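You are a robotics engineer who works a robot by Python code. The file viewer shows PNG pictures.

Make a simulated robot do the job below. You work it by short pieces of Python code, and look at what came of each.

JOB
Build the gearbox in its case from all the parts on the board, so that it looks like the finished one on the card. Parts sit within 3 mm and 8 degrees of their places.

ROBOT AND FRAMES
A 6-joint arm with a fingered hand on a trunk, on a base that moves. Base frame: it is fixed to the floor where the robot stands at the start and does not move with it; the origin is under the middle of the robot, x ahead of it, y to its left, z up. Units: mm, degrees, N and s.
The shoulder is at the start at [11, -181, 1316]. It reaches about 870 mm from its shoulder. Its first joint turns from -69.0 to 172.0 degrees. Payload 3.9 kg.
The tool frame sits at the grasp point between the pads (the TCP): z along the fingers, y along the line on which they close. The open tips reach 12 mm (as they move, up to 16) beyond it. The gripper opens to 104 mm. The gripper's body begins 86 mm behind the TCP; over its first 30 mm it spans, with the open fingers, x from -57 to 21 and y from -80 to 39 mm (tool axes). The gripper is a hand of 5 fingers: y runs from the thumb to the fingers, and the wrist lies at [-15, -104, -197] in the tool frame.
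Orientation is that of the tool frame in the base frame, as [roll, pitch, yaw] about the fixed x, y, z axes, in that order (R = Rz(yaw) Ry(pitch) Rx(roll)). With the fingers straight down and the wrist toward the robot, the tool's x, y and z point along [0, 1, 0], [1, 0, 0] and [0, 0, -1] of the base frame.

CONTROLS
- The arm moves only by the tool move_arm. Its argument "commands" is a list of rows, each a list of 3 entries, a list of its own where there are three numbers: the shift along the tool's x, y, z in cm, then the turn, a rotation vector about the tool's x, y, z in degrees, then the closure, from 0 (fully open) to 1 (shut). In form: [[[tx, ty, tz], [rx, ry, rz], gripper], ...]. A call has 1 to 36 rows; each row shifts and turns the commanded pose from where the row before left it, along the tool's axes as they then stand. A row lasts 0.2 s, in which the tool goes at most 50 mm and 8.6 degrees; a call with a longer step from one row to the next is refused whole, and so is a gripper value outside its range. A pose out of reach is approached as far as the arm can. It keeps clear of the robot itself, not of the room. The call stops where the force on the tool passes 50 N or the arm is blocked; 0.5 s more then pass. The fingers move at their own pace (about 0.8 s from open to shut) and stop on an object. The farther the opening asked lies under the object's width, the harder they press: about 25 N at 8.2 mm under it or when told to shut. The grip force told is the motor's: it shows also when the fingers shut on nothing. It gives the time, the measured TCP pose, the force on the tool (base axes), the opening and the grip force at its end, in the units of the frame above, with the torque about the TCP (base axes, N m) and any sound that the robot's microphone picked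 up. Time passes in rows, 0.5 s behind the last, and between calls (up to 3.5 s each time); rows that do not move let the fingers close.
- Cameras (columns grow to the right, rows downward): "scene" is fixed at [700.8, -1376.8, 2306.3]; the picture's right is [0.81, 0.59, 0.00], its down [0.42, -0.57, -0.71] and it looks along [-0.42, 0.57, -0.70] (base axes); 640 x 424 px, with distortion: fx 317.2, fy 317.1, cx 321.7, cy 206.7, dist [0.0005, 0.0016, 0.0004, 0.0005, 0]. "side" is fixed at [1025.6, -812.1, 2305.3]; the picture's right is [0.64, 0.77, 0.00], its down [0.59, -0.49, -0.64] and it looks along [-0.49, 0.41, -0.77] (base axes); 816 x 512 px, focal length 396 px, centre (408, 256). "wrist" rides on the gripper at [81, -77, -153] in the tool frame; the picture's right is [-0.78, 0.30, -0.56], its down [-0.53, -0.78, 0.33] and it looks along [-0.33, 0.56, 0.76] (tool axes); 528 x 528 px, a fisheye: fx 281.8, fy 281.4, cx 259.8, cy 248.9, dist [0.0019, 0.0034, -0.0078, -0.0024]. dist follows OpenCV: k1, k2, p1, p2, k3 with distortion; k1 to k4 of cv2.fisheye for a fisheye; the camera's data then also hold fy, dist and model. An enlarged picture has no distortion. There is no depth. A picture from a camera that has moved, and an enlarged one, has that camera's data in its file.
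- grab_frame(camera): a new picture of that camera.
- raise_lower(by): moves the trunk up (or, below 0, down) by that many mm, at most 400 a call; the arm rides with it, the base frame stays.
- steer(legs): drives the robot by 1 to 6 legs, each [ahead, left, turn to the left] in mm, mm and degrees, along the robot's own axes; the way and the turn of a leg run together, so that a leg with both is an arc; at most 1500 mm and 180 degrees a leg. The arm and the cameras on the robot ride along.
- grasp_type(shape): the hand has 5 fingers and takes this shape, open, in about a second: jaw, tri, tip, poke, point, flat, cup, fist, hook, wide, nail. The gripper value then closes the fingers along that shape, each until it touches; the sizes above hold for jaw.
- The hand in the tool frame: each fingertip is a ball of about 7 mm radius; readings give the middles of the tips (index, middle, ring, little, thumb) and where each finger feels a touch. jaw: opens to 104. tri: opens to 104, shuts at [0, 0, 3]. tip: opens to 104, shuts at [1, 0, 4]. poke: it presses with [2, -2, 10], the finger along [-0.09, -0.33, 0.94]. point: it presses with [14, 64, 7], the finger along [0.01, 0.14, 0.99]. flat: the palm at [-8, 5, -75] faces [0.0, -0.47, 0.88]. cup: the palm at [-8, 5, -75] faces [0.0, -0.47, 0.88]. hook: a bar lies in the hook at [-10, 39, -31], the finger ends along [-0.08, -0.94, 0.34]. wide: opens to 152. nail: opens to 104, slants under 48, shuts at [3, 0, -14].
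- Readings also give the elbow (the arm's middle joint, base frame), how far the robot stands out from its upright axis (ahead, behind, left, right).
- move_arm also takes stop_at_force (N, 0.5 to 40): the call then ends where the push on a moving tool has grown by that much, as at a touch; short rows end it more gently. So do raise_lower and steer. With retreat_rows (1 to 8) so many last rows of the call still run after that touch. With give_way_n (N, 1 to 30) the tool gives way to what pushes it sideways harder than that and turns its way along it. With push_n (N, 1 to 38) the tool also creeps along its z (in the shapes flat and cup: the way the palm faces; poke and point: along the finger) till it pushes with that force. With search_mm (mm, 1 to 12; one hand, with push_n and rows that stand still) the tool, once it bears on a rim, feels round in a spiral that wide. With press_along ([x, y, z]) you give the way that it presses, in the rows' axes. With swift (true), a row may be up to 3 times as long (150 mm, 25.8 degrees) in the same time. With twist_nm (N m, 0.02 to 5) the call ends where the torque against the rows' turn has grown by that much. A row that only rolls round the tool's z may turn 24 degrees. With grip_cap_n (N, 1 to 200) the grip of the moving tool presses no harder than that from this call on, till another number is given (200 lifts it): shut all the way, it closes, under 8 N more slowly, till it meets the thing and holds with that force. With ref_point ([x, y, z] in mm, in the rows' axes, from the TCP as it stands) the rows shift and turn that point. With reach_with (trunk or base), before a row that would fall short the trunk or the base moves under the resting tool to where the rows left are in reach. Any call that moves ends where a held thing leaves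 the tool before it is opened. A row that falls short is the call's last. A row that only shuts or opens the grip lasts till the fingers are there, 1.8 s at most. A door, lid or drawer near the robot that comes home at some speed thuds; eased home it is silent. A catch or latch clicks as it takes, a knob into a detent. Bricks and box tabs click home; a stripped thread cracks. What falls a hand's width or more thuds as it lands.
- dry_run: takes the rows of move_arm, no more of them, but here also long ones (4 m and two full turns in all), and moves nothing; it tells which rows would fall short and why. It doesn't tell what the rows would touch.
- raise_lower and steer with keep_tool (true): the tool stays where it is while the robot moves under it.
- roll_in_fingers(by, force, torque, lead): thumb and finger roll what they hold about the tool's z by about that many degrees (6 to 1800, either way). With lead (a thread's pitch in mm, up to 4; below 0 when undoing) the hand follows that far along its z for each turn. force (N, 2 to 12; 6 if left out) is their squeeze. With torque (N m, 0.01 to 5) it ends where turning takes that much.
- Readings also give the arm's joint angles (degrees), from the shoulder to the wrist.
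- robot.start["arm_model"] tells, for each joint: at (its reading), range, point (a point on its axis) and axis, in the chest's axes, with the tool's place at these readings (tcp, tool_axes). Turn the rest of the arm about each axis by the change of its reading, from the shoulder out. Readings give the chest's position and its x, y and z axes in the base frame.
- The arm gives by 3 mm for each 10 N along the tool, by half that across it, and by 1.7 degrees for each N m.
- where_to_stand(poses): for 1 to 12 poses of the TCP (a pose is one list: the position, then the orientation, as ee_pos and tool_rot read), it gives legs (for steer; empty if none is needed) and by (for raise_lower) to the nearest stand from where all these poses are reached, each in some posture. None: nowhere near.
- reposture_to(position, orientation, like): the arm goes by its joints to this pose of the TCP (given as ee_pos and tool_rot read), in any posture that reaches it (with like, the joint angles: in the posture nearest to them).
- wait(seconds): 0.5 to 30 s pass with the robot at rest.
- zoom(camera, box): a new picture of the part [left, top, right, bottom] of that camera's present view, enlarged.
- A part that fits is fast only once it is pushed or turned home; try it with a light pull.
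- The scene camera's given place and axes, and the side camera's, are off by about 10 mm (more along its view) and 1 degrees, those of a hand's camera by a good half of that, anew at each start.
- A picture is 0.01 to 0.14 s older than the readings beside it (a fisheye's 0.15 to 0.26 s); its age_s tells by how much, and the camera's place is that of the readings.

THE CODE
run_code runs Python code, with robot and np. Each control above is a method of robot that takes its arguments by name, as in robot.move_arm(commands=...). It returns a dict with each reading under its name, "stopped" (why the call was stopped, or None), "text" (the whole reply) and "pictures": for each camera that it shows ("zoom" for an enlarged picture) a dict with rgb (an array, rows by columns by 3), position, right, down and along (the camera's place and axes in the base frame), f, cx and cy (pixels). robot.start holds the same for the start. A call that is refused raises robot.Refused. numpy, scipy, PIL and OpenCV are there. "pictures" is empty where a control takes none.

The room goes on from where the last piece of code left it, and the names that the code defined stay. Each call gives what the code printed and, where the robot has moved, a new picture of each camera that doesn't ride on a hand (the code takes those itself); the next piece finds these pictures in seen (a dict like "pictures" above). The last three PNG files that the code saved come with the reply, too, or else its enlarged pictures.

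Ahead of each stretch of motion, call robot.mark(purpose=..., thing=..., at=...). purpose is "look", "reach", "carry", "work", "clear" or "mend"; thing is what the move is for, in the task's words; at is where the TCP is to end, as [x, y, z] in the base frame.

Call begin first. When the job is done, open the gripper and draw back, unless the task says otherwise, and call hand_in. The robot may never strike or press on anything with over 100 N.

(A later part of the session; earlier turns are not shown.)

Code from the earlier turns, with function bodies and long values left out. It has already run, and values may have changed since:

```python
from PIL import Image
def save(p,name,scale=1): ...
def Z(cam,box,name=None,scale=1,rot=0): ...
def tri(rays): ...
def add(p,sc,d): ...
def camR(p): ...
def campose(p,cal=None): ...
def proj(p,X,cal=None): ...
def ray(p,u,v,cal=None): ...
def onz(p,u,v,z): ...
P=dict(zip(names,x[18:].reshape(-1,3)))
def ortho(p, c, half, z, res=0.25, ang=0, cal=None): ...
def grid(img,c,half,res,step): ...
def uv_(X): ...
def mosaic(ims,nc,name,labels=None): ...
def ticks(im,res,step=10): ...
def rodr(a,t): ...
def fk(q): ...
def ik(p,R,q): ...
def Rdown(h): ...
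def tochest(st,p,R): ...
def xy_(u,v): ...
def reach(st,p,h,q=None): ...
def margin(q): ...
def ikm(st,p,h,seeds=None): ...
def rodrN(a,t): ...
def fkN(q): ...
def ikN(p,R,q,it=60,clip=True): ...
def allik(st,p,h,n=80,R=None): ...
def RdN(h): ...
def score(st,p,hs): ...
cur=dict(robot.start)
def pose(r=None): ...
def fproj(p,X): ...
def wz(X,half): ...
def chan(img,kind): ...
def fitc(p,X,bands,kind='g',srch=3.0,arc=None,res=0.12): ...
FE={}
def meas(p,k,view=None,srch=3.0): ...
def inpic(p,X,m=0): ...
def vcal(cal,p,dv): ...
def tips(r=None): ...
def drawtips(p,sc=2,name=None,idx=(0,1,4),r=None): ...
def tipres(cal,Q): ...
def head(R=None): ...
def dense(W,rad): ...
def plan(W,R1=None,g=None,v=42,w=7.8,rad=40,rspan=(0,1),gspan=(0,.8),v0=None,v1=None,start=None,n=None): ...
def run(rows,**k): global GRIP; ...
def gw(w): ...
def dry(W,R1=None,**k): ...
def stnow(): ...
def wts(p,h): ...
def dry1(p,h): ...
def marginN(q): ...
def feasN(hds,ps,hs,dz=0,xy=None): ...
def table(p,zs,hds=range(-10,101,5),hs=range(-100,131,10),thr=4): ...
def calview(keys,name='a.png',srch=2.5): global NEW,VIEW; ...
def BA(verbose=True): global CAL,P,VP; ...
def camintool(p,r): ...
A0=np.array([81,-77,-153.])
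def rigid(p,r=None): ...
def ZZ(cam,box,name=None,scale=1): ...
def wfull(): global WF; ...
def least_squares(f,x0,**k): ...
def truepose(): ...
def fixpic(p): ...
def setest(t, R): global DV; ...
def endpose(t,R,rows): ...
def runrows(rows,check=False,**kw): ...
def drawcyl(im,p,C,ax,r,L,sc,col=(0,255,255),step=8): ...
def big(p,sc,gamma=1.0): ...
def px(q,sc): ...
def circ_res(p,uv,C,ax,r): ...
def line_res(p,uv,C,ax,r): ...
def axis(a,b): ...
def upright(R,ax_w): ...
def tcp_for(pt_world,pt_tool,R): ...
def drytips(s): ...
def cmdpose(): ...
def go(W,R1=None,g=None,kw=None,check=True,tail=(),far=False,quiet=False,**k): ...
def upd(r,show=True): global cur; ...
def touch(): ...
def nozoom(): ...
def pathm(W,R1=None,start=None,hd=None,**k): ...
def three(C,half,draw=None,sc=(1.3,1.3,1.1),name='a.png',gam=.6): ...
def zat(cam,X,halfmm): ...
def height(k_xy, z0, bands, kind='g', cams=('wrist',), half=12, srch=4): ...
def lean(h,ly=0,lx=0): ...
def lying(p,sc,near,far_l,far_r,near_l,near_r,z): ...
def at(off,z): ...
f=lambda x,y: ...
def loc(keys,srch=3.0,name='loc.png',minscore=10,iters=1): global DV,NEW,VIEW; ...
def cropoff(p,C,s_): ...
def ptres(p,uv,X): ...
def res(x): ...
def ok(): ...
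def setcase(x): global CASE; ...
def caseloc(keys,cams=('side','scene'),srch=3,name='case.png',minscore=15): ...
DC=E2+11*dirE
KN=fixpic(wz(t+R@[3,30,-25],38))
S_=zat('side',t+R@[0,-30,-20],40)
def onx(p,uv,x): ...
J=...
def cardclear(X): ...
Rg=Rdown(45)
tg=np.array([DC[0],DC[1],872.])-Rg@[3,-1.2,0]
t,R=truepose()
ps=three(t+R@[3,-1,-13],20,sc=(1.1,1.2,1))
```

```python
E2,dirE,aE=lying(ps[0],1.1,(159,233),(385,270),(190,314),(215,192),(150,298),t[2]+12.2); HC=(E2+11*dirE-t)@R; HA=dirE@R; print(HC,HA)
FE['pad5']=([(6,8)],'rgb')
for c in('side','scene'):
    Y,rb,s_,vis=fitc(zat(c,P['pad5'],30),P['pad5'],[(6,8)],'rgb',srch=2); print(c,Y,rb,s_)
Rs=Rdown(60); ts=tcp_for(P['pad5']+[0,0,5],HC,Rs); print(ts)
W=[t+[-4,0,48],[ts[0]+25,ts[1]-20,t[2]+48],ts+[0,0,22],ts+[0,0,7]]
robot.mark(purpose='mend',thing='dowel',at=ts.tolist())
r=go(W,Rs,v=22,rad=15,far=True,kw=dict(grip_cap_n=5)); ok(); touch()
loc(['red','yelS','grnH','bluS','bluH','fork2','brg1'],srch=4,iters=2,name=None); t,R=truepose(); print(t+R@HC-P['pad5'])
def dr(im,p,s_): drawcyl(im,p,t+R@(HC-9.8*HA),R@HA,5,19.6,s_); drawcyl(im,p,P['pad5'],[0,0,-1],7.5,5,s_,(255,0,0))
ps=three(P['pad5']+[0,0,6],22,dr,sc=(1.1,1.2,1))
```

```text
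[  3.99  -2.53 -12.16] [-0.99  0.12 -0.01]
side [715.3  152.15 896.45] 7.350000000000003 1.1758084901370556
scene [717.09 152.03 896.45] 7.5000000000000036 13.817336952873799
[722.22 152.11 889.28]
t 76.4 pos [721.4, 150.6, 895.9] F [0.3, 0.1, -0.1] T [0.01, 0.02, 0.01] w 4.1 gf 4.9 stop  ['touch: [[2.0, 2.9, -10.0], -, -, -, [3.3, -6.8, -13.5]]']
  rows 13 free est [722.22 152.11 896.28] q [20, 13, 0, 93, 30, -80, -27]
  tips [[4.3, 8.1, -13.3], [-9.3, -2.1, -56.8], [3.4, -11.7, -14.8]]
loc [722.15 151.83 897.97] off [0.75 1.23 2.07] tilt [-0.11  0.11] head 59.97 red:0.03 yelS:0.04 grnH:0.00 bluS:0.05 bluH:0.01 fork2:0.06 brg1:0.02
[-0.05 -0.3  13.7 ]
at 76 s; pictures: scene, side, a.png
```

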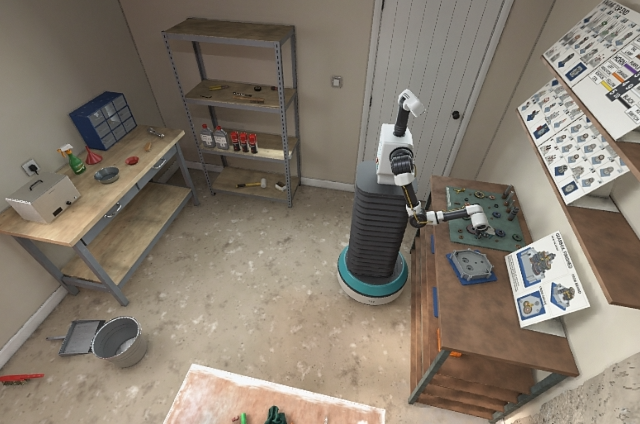

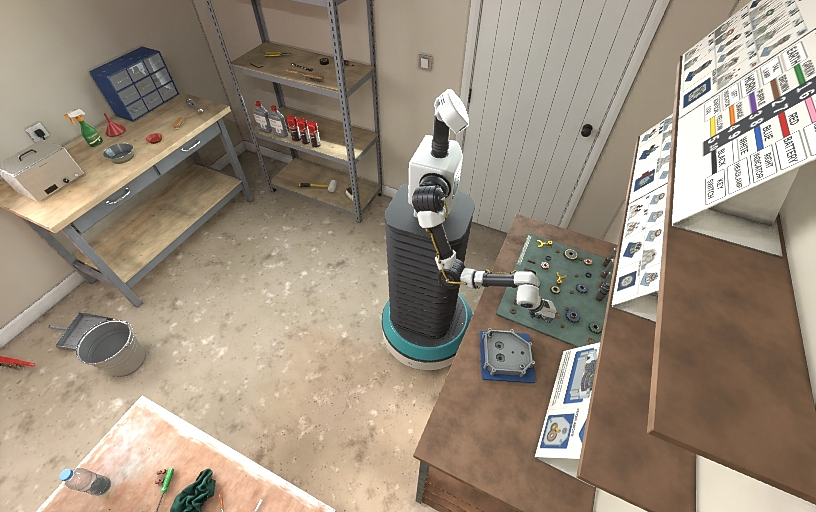

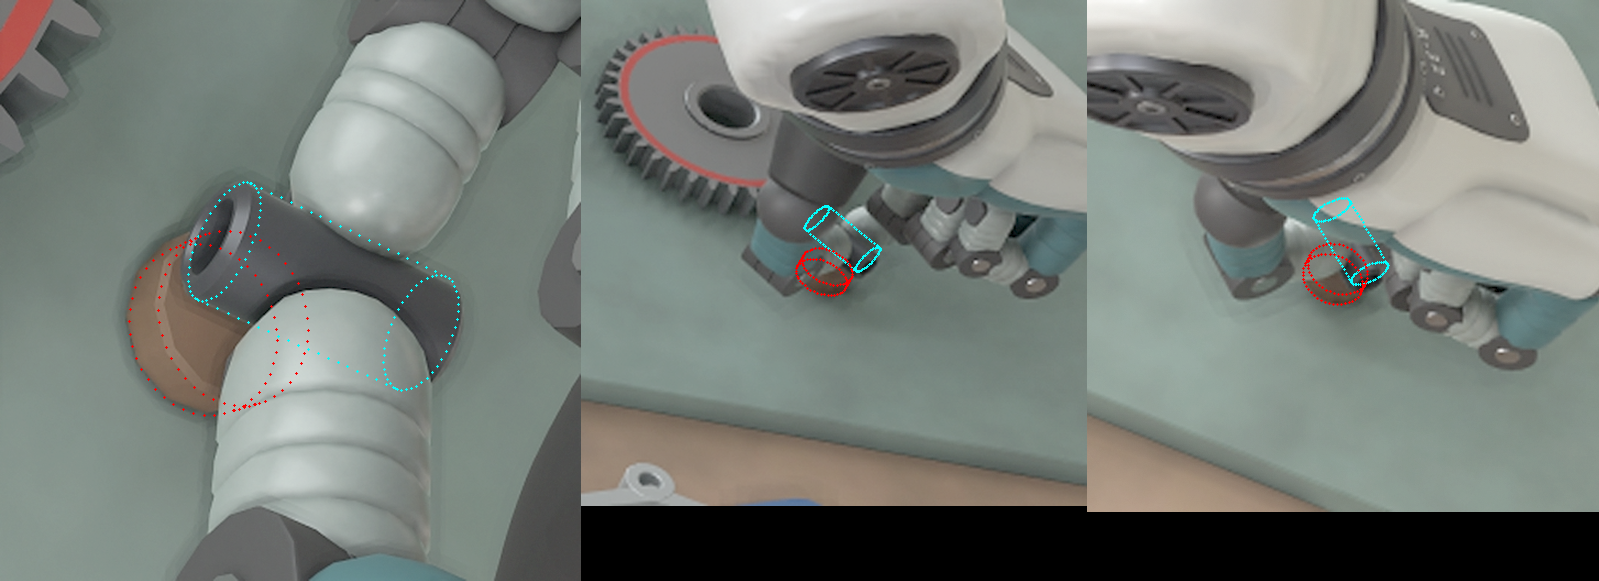

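```python
r=go([tcp_for(P['pad5']+[0,0,4.4],HC,R)],v=2.5,v1=1.2,kw=dict(stop_at_force=2.5,grip_cap_n=5))
rows=[[[0,0,0],[0,0,0],gw(w_)] for w_ in(6,10,14,18,21)]+[[[0,0,-.6],[0,0,0],gw(21)],[[0,0,-1.4],[0,0,0],gw(21)],[[0,0,-2],[0,0,0],gw(21)]]
r=runrows(rows); 
loc(['red','yelS','grnH','bluS','bluH','fork2','brg1'],srch=4,iters=2,name=None); t,R=truepose()
DC=P['pad5']+[0,0,5]; dirE=R@HA
def dr(im,p,s_): drawcyl(im,p,DC-9.8*dirE,dirE,5,19.6,s_)
ps=three(DC,20,dr,sc=(1.1,1.2,1))
```

```text
t 77.8 pos [721.9, 152.0, 889.3] F [0.0, 0.1, 0.6] T [0.02, 0.03, -0.02] w 3.7 gf 4.2 stop stopped in row 4: the force on the tool changed by as much as was aske ['touch: [[1.3, 1.5, -9.2], -, -, -, [2.6, -7.2, -11.4]]']
  rows 4 NOT free est [721.9 152.  889.3] q [20, 12, 0, 92, 30, -79, -28]
t 80.8 pos [722.9, 152.7, 929.9] F [0.0, 0.9, 0.5] T [0.01, -0.02, 0.0] w 19.5 gf 0.0 stop  []
  rows 8 free est [722.02 151.93 929.3 ] head 60.0 q [22, 13, 0, 97, 31, -85, -25]
loc [722.83 152.39 927.19] off [-0.07 -0.31 -2.71] tilt [-0.02  0.14] head 60.02 red:0.03 yelS:0.04 grnH:0.06 bluS:0.12 bluH:0.04 fork2:0.05 brg1:0.02
at 81 s; pictures: scene, side, a.png
```

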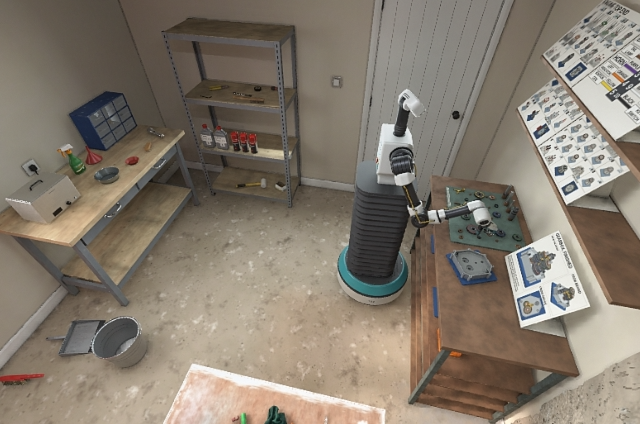

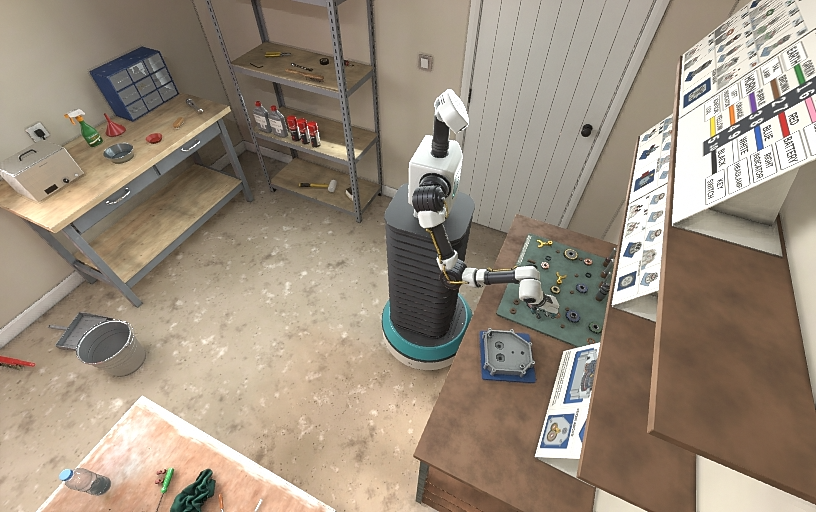

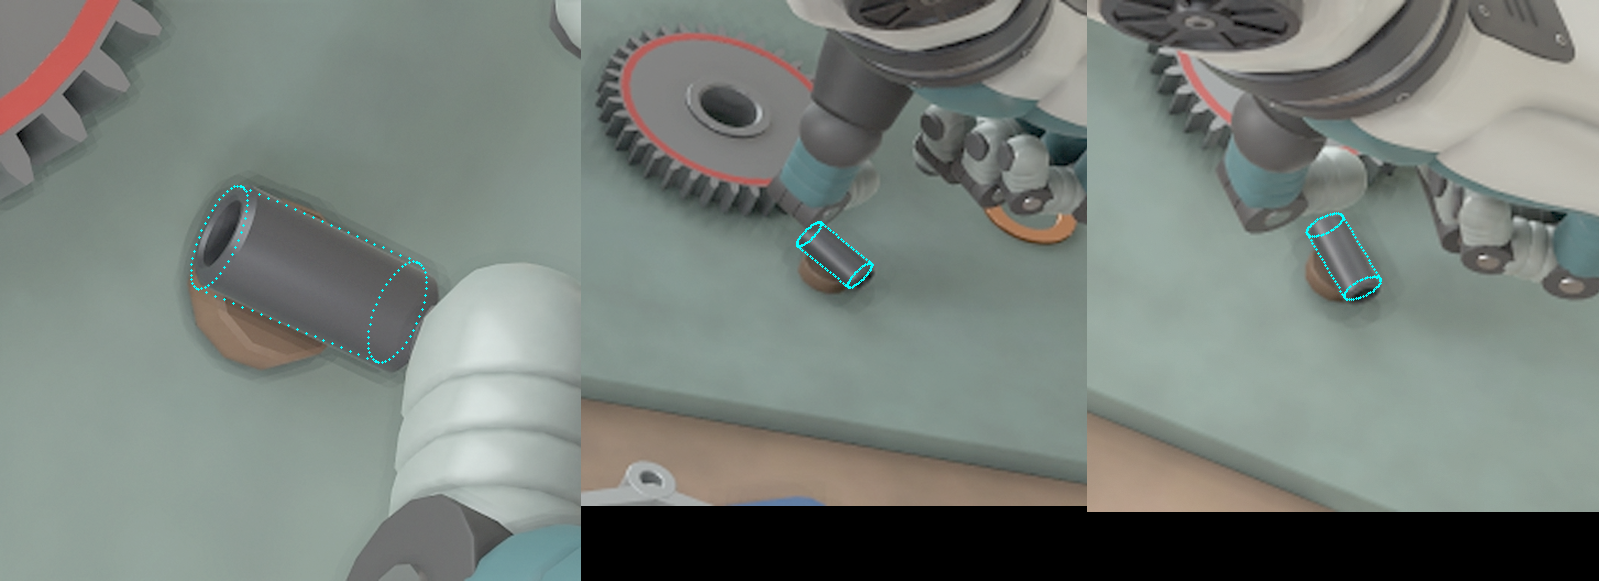

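```python
E2,dirE,aE=lying(ps[0],1.1,(222,232),(420,262),(385,368),(265,192),(215,298),DC[2]); DC=E2+11*dirE; print(DC,aE)
upd(robot.grasp_type(shape='tip')); GRIP=0.0; setest(t,R)
PIN=np.array([1.5,-1.4,4.1]); Rp=lean(aE+90,40,-5); GP=DC+5*dirE+[0,0,-.3]; tp_=tcp_for(GP,PIN,Rp); print(tp_)
robot.mark(purpose='mend',thing='dowel',at=tp_.tolist())
r=go([tp_+[0,0,26],tp_+[0,0,12]],Rp,gw(19),rspan=(0,.8),gspan=(0,.6),v=8,rad=5,far=True,kw=dict(grip_cap_n=7)); ok(); touch()
loc(['red','yelS','grnH','wash1','bluH','fork2','brg1','bL','e2'],srch=4,iters=2,name=None); t,R=truepose()
ps=three(DC,20,dr,sc=(1.1,1.2,1))
```

```text
[718.76 151.42 901.45] -23.814335834389546
t 81.7 pos [723.0, 152.5, 929.7] F [-0.7, 0.1, -1.0] T [-0.01, 0.01, -0.03] w 94.7 gf 0.0 stop  []
[727.28 148.79 903.4 ]
t 83.4 pos [728.2, 149.6, 915.7] F [-0.1, -0.4, 0.1] T [0.02, 0.0, 0.01] w 23.2 gf 1.5 stop  []
  rows 6 free est [727.28 148.79 915.4 ] q [39, 24, 0, 56, 74, -90, -31]
  tips [[0.8, 15.3, 4.5], [-8.7, -4.2, -47.9], [0.0, -20.5, 3.6]]
loc [728.11 149.33 915.12] off [-0.09 -0.27 -0.58] tilt [-31.46  19.38] head 62.99 red:0.00 yelS:0.07 grnH:0.03 wash1:0.21 bluH:0.08 fork2:0.18 brg1:0.07
at 83 s; pictures: scene, side, a.png
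```

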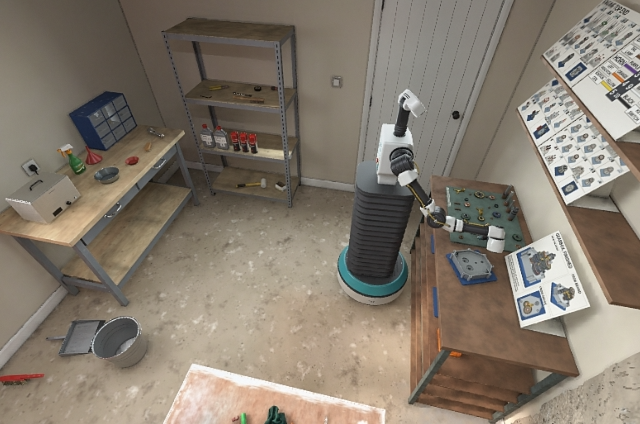

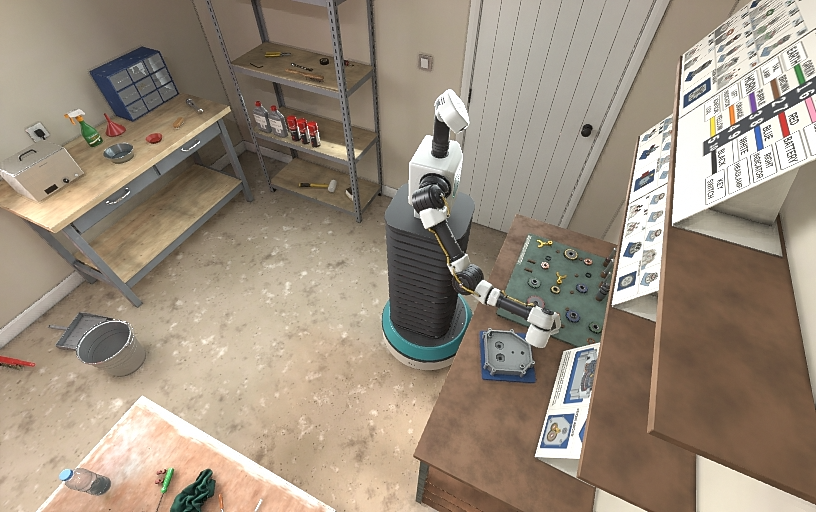

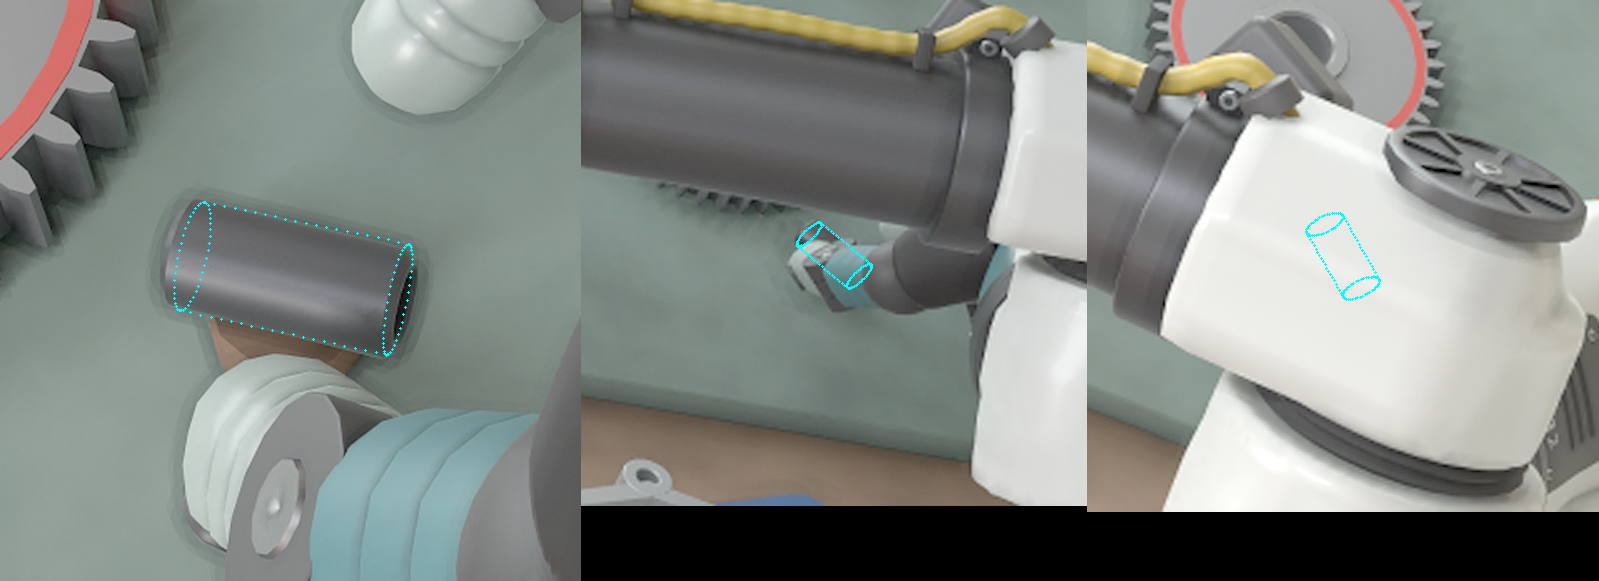

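```python
tp_=tcp_for(GP,[1.3,-2,4.1],R)
r=go([tp_],v=4,v1=2,kw=dict(stop_at_force=3,grip_cap_n=7))
loc(['red','yelS','grnH','wash1','bluH','fork2','brg1'],srch=3,name=None); t,R=truepose(); print('to go',tp_-t)
d=tp_-t
r=go([tp_],v=2,tail=[1.0,1.0],kw=dict(grip_cap_n=7)) if np.abs(d).max()>.6 else runrows([[[0,0,0],[0,0,0],1.0]]*2,grip_cap_n=7)
touch(); wfull(); p=fixpic(wz(DC,20)); im=big(p,1.1,.6); dr(im,p,1.1); Image.fromarray(im).save('a.png')
```

```text
t 84.5 pos [726.7, 148.1, 903.6] F [0.3, -0.1, 1.1] T [-0.03, 0.04, 0.0] w 20.6 gf 0.1 stop  ['touch: [-, -, -, -, [-4.9, -18.3, 12.3]]']
  rows 3 free est [727.4  149.39 903.58] q [40, 24, 0, 52, 73, -89, -33]
loc [726.49 148.89 903.8 ] off [-0.21  0.79  0.2 ] tilt [-31.45  19.37] head 62.87 red:0.07 yelS:0.09 grnH:0.09 wash1:0.16 bluH:0.05 fork2:0.14 brg1:0.07
to go [ 0.92  0.5  -0.22]
t 86.1 pos [727.1, 148.4, 903.6] F [-0.4, 0.3, 0.1] T [-0.02, -0.01, 0.01] w 9.5 gf 3.4 stop  ['mean force: [-0.1, 0.37, -0.06]', 'touch: [[-0.1, 4.5, 3.3], -, -, -, [-0.7, -4.8, 3.0]]']
  rows 3 free est [727.4  149.39 903.58] q [40, 24, 0, 52, 73, -89, -33]
  tips [[0.9, 10.3, 4.0], [-8.1, -4.0, -53.2], [-0.3, -11.1, 2.5]]
at 86 s; pictures: scene, side, a.png
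```

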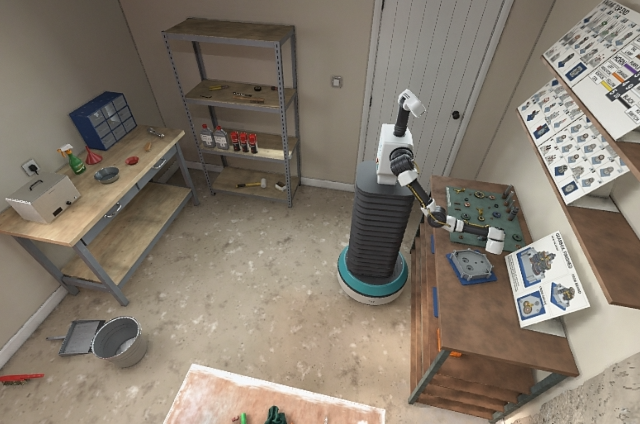

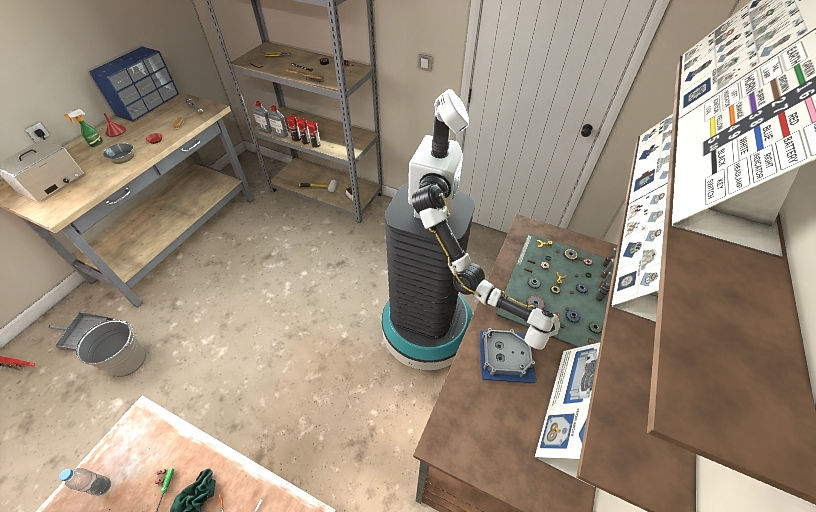

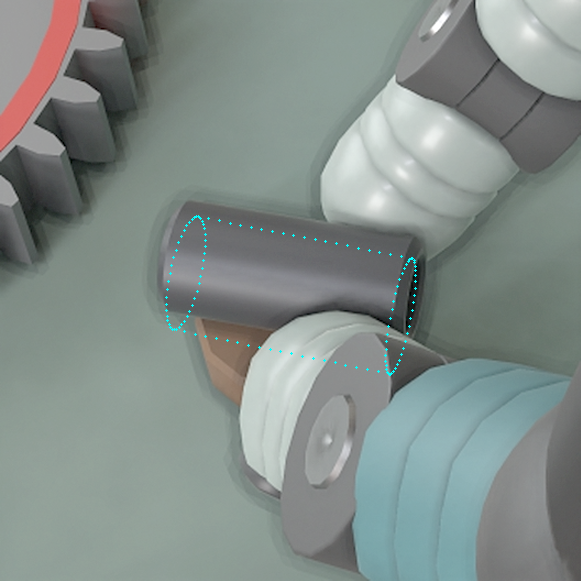

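```python
t,R=truepose(); r=go([t+[0,0,6]],v=3,kw=dict(grip_cap_n=7)); touch()
loc(['red','yelS','grnH','wash1','bluH','fork2','brg1'],srch=3,name=None); t,R=truepose()
p=fixpic(wz(DC+[0,0,6],17)); Image.fromarray(big(p,1.4,.6)).save('a.png'); PL=p
AXT=-dirE@R; print(AXT)
for h in(5,20,35,50):
    Rq=lean(h,-50); Rq=upright(Rq,Rq@AXT); tq=P['d2']+[0,0,24]
    print(h,pathm([t+[0,0,65],tq+[0,0,18],tq],Rq,rspan=(.15,.9)),tq+Rq@A0)
```

```text
t 87.1 pos [726.6, 149.4, 909.1] F [0.0, -0.4, 0.2] T [0.0, 0.02, -0.02] w 9.1 gf 2.8 stop  ['touch: [[1.0, 4.3, 3.1], -, -, -, [1.3, -5.3, 3.6]]']
  rows 3 free est [727.4  149.39 909.58] q [39, 24, 0, 54, 73, -89, -32]
  tips [[0.9, 10.3, 4.0], [-8.1, -4.0, -53.2], [-0.3, -11.1, 2.5]]
loc [727.35 149.73 908.28] off [ 0.75  0.33 -0.82] tilt [-31.44  19.36] head 62.82 red:0.04 yelS:0.07 grnH:0.05 wash1:0.18 bluH:0.07 fork2:0.15 brg1:0.05
[ 0.77 -0.06  0.64]
5 [25, 24, 25, 25, 25, 25, 24, 23, 23, 24, 22, 18, 15, 12, 11, 10, 14, 14] [727.91  77.97 985.51]
20 [25, 24, 25, 26, 26, 27, 27, 27, 28, 29, 26, 22, 19, 16, 15, 20, 20] [689.2   48.28 985.51]
35 [25, 24, 25, 26, 28, 29, 30, 32, 34, 37, 35, 31, 28, 26, 32, 31] [659.49   9.57 985.51]
50 [25, 24, 25, 26, 29, 31, 33, 36, 38, 38, 38, 38, 39, 34, 31, 29] [640.81 -35.51 985.51]
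at 87 s; pictures: scene, side, a.png
```

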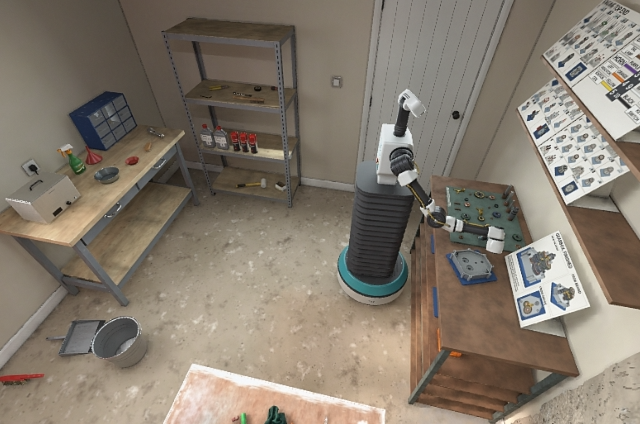

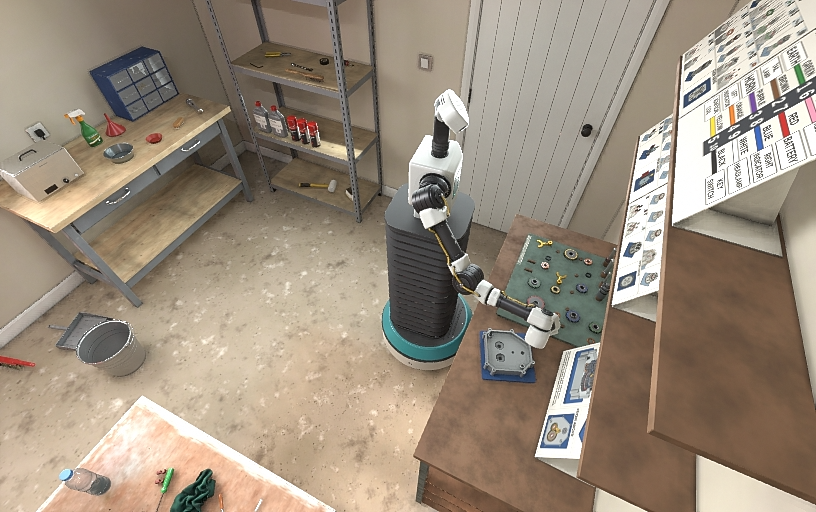

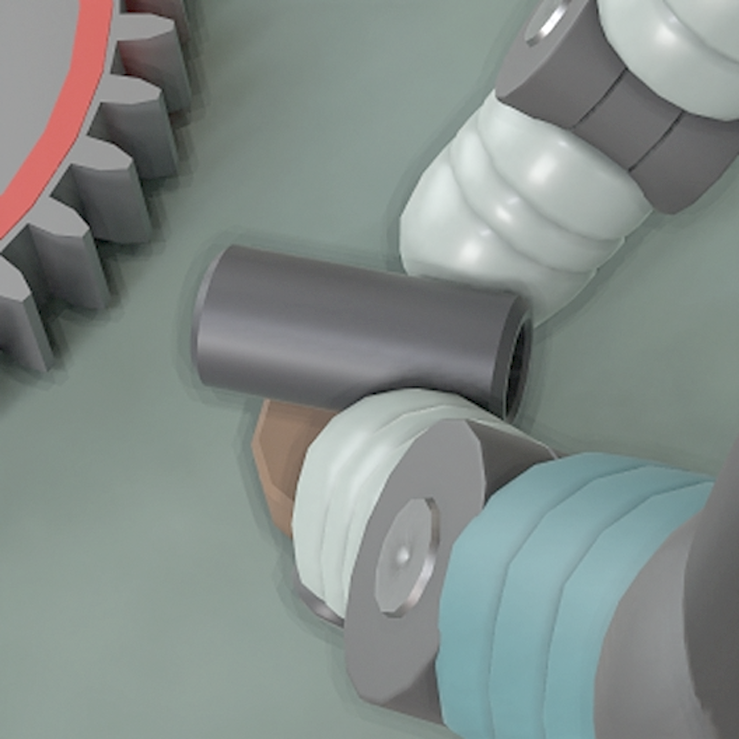

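```python
Rq=lean(30,-50); Rq=upright(Rq,Rq@AXT); BOT=np.array([1.3,-.3,3.6])+16*AXT; tq=tcp_for(P['d2']+[0,0,7],BOT,Rq)
robot.mark(purpose='carry',thing='dowel',at=(tq-[0,0,14]).tolist())
r=go([t+[0,0,62],tq+[0,0,18],tq],Rq,rspan=(.15,.9),v=28,w=7,rad=25,far=True,kw=dict(grip_cap_n=7)); ok(); touch()
loc(['bL','bR','rail','drum','e2','e3','e4','e5','e6','e7','d2'],srch=5,iters=2); t,R=truepose()
B_=t+R@BOT
def dr(im,p,s_): drawcyl(im,p,B_-1.2*R@AXT,-R@AXT,5,19.6,s_); drawcyl(im,p,P['d2'],[0,0,1],5.2,0,s_,(255,0,0))
CC=B_+[0,0,6]; ps=three(CC,17,dr,sc=(1.2,1.5,1.25))
```

```text
t 91.8 pos [820.6, -82.5, 956.3] F [0.6, 0.2, -0.6] T [-0.01, 0.0, -0.02] w 8.9 gf 3.2 stop  ['touch: [[0.2, 5.5, 3.8], -, -, -, [0.5, -5.1, 2.7]]']
  rows 18 free est [820.47 -82.18 956.82] q [10, 22, 0, 91, -24, -58, -6]
  tips [[0.9, 10.3, 4.0], [-8.7, -2.4, -54.5], [0.0, -11.3, 1.9]]
loc [820.76 -83.73 957.59] off [ 0.16 -1.23  1.29] tilt [ 23.96 -37.01] head 30.05 bL:0.13 bR:0.12 rail:0.11 drum:0.25 e2:0.14 e3:0.20 e4:0.58 e5:1.23 e6:0.16 e7:0.04 d2:0.45
at 92 s; pictures: scene, side, loc.png, a.png
```

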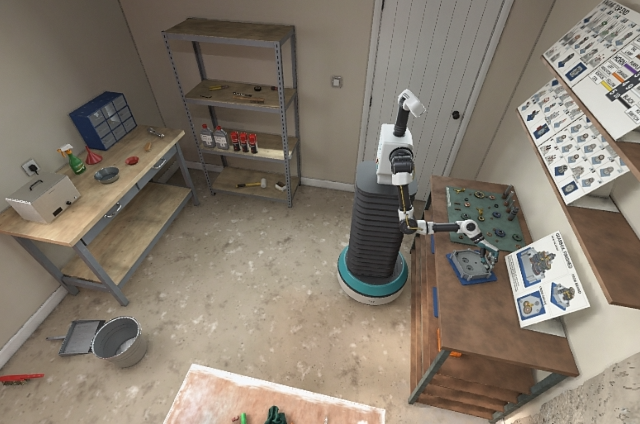

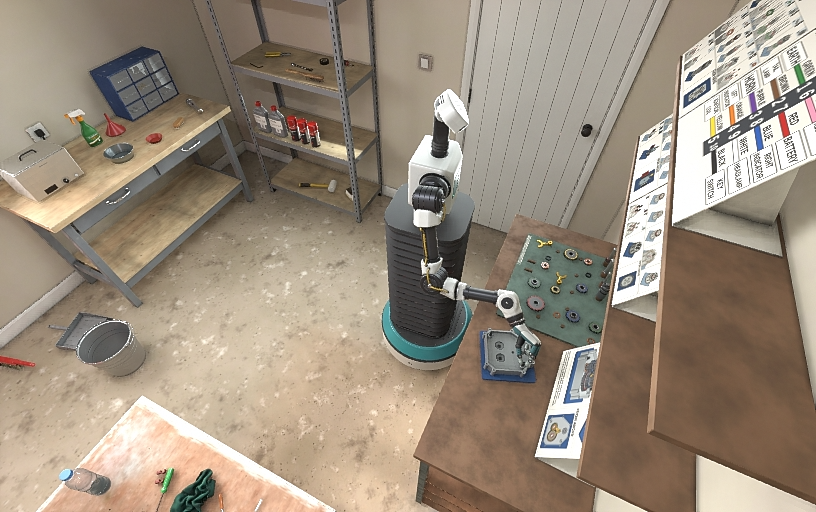

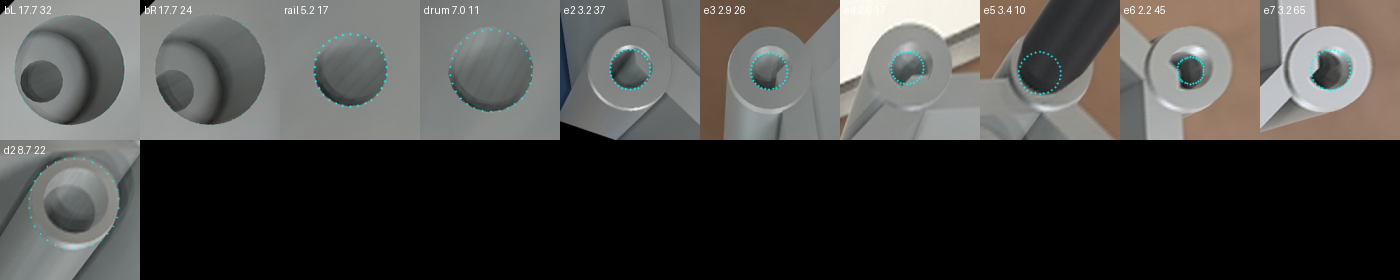

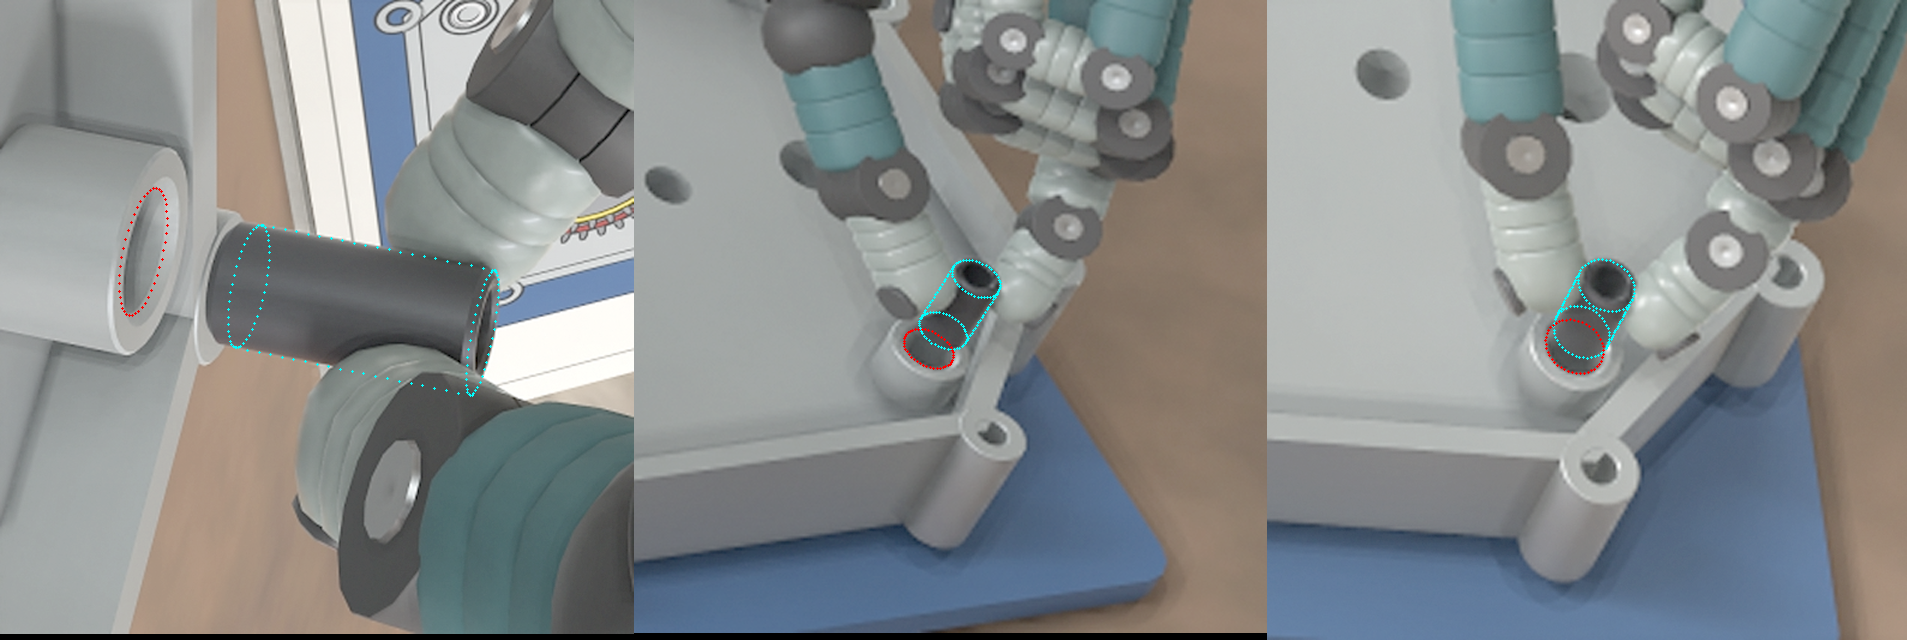

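```python
BOT=BOT+.8*AXT
r=go([tcp_for(P['d2']+[0,0,2.3],BOT,R)],v=2.5); ok()
KEYS=['bL','bR','rail','drum','e2','e3','e6','e7']
loc(KEYS,srch=3,name=None); t,R=truepose(); B_=t+R@BOT; print(B_-P['d2'])
def dr(im,p,s_):
    drawcyl(im,p,B_-1.0*R@AXT,-R@AXT,5,20,s_,step=15); drawcyl(im,p,P['d2'],[0,0,1],5.2,0,s_,(255,0,0),step=15)
CC=B_+[0,0,6]; ps=[fixpic(wz(CC,16)),zat('scene',CC,15),zat('side',CC,15)]; ims=[]
for p,s_ in zip(ps,(1.1,3.4,3.)):
    im=big(p,s_,.55); dr(im,p,s_); u,v=((proj(p,CC)+.5)*s_).astype(int); ims.append(im[max(0,v-280):v+280,max(0,u-280):u+280])
mosaic(ims,3,'a.png')
```

```text
t 92.5 pos [819.1, -80.9, 952.0] F [0.3, 0.3, 0.6] T [0.0, -0.01, 0.05] w 8.9 gf 3.1 stop  ['touch: [[1.6, 4.8, 3.3], -, -, -, [1.6, -5.4, 3.6]]']
  rows 2 free est [820.45 -82.21 952.92] q [10, 22, 0, 90, -25, -57, -6]
loc [821.41 -82.75 955.39] off [ 2.31 -1.85  3.39] tilt [ 23.93 -37.01] head 30.06 bL:0.07 bR:0.10 rail:0.05 drum:0.09 e2:0.12
[ 0.94 -0.54  4.77]
at 93 s; pictures: scene, side, a.png
```

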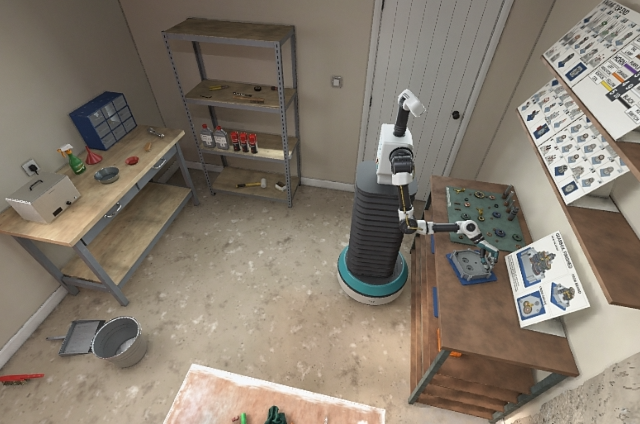

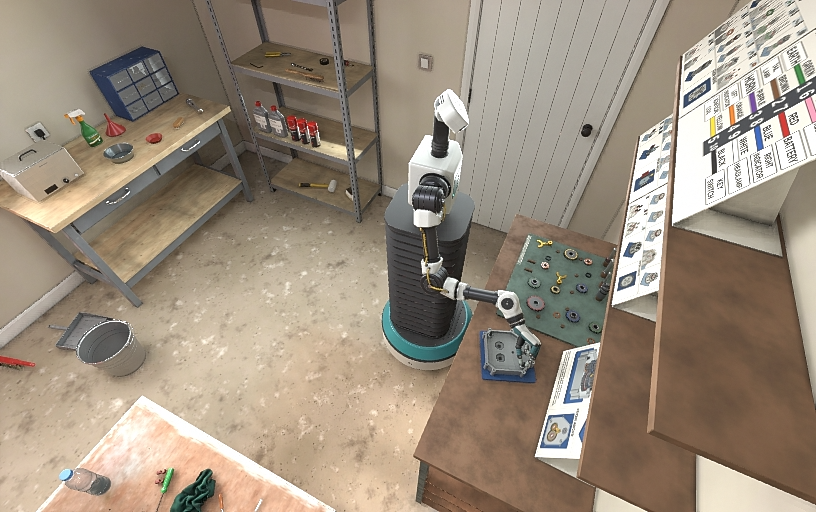

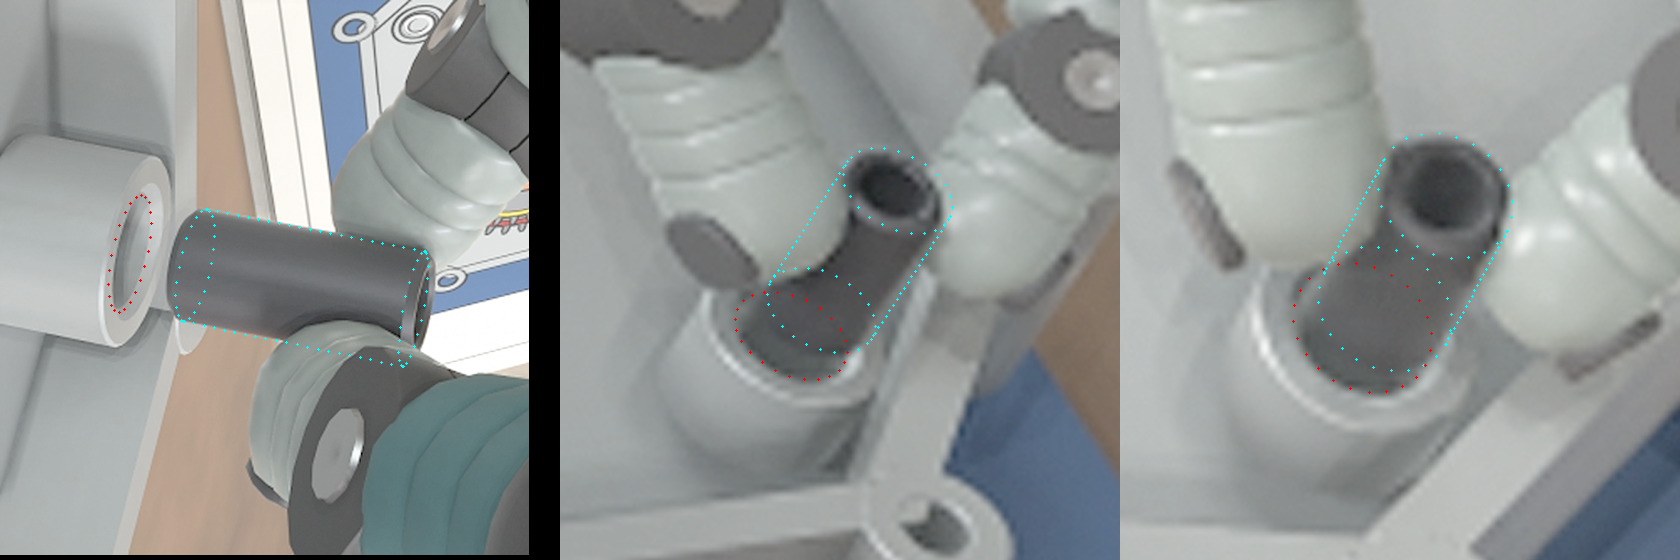

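```python
BOT=BOT+np.array([-.3,-.1,0])@R
def align(target,pt,keys,tol=.45,n=3,v=2.5,ztol=1.2):
    for i in range(n):
        t,R=truepose(); e=target-(t+R@pt)
        if np.linalg.norm(e[:2])<tol and abs(e[2])<ztol: break
        go([t+e],v=v,check=False); ok(); loc(keys,srch=3,name=None)
    t,R=truepose(); e=t+R@pt-target; print('aligned',e); return e
e=align(P['d2']+[0,0,2.2],BOT,KEYS,n=2)
t,R=truepose()
if np.linalg.norm(e[:2])<.7:
    r=go([tcp_for(P['d2']+[0,0,1.3],BOT,R),tcp_for(P['d2']+[0,0,-6],BOT,R)],v=1.2,rad=.2,kw=dict(stop_at_force=2.5)); touch()
    loc(KEYS,srch=3,name=None); t,R=truepose()
B_=t+R@BOT; print(B_-P['d2']); ps=three(B_+[0,0,10],17,dr,sc=(1.,1.3,1.1))
```

```text
t 93.2 pos [820.8, -79.6, 950.2] F [-0.1, 0.7, -1.0] T [-0.03, -0.05, 0.03] w 8.9 gf 3.4 stop  ['touch: [[0.5, 4.9, 4.3], -, -, -, [1.2, -4.6, 3.5]]']
  rows 2 free est [820.77 -82.11 952.82] q [10, 22, 0, 90, -25, -57, -6]
loc [821.06 -81.35 951.69] off [ 0.26 -1.75  1.49] tilt [ 23.94 -36.99] head 30.07 bL:0.07 bR:0.07 rail:0.04 drum:0.14 e2:0.08 e3:0.33 e6:0.26 e7:0.13
t 93.9 pos [819.1, -81.6, 949.2] F [0.1, -0.1, 0.2] T [-0.01, -0.02, 0.02] w 8.9 gf 3.0 stop  ['touch: [[1.5, 5.3, 3.7], -, -, -, [0.9, -5.3, 3.0]]']
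  rows 1 free est [820.76 -82.11 952.82] q [10, 22, 0, 90, -25, -57, -6]
loc [820.77 -82.18 951.47] off [ 1.67 -0.58  2.27] tilt [ 23.99 -37.12] head 30.01 bL:0.02 bR:0.26 rail:0.20 e2:0.03 e3:0.17 e6:1.17 e7:8.13
aligned [ 0.05 -0.12 -1.35]
t 95.5 pos [819.2, -80.2, 944.6] F [0.7, 0.2, -0.1] T [0.02, 0.02, 0.0] w 9.0 gf 3.4 stop  ['touch: [[1.3, 5.3, 3.8], -, -, -, [1.5, -5.0, 3.3]]']
  rows 7 free est [820.72 -82.06 944.61] q [10, 22, 0, 89, -26, -56, -5]
  tips [[0.9, 10.3, 4.0], [-8.7, -2.4, -54.5], [0.0, -11.3, 1.9]]
loc [818.62 -84.14 946.27] off [-0.58 -3.94  1.67] tilt [ 22.79 -37.84] head 28.15 bL:2.40 bR:2.69 rail:0.60 e2:3.86 e6:0.30 e7:0.06
[-2.14 -2.08 -4.34]
at 96 s; pictures: scene, side, a.png
```

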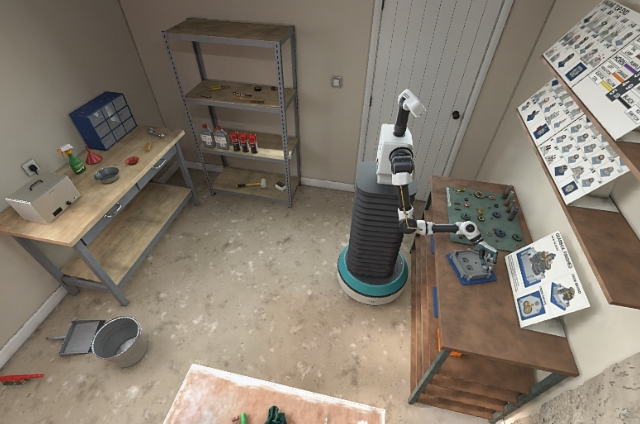

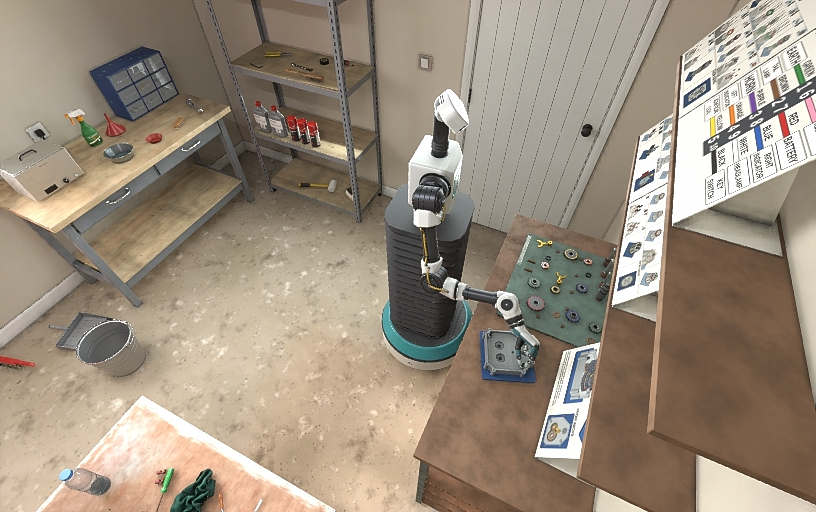

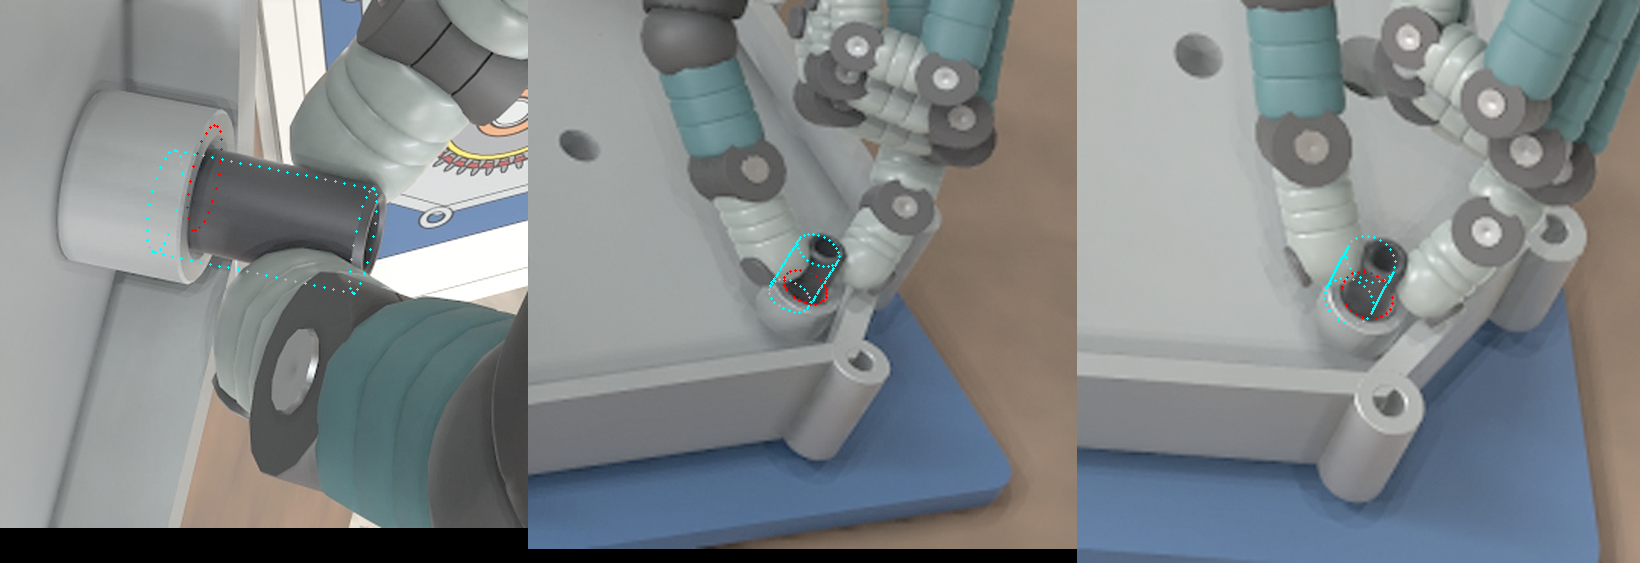

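```python
setest(*cmdpose()); t,R=truepose(); robot.mark(purpose='clear',thing='dowel',at=[740,-50,985])
r=runrows([[[0,0,0],[0,0,0],gw(20)]]); ok()
r=go([t+[0,0,32],[735,-45,985]],50,gw(45),rspan=(.2,1),gspan=(.3,1),rad=15,far=True); ok()
loc(['bL','bR','rail','drum','e2','e3','e1','e8','red'],srch=4,name=None)
v=height(P['d2'],941,[(2.8,4.2)],cams=('side','scene')); v+=height(P['d1'],941,[(2.8,4.2)],cams=('wrist',)); mosaic(v,3,'a.png')
```

```text
t 96.8 pos [819.2, -80.0, 944.9] F [-0.6, -0.3, 0.0] T [0.01, -0.03, 0.01] w 20.9 gf 0.1 stop  ['mean force: [-0.1, 0.13, -0.18]']
  rows 1 free est [818.54 -80.71 943.92] head 29.9 q [10, 22, 0, 89, -26, -56, -5]
t 99.2 pos [735.5, -45.0, 984.5] F [-1.6, -0.8, 0.6] T [-0.02, 0.01, 0.0] w 45.5 gf 0.0 stop  []
  rows 9 free est [735. -45. 985.] q [-2, 64, 0, 109, 66, -59, -3]
loc [735.03 -46.61 984.85] off [-0.47 -1.61  0.35] tilt [ 0.35 -0.17] head 49.91 bL:0.20 bR:0.23 rail:0.10 drum:0.13 e2:0.11 e3:0.07 e1:0.12 e8:0.41 red:0.13
side z 940.71 off-axis 0.41 r 3.7 s 28
scene z 940.67 off-axis 0.15 r 3.5 s 26
wrist z 946.11 off-axis 0.94 r 4.1 s 8
at 99 s; pictures: scene, side, a.png
```

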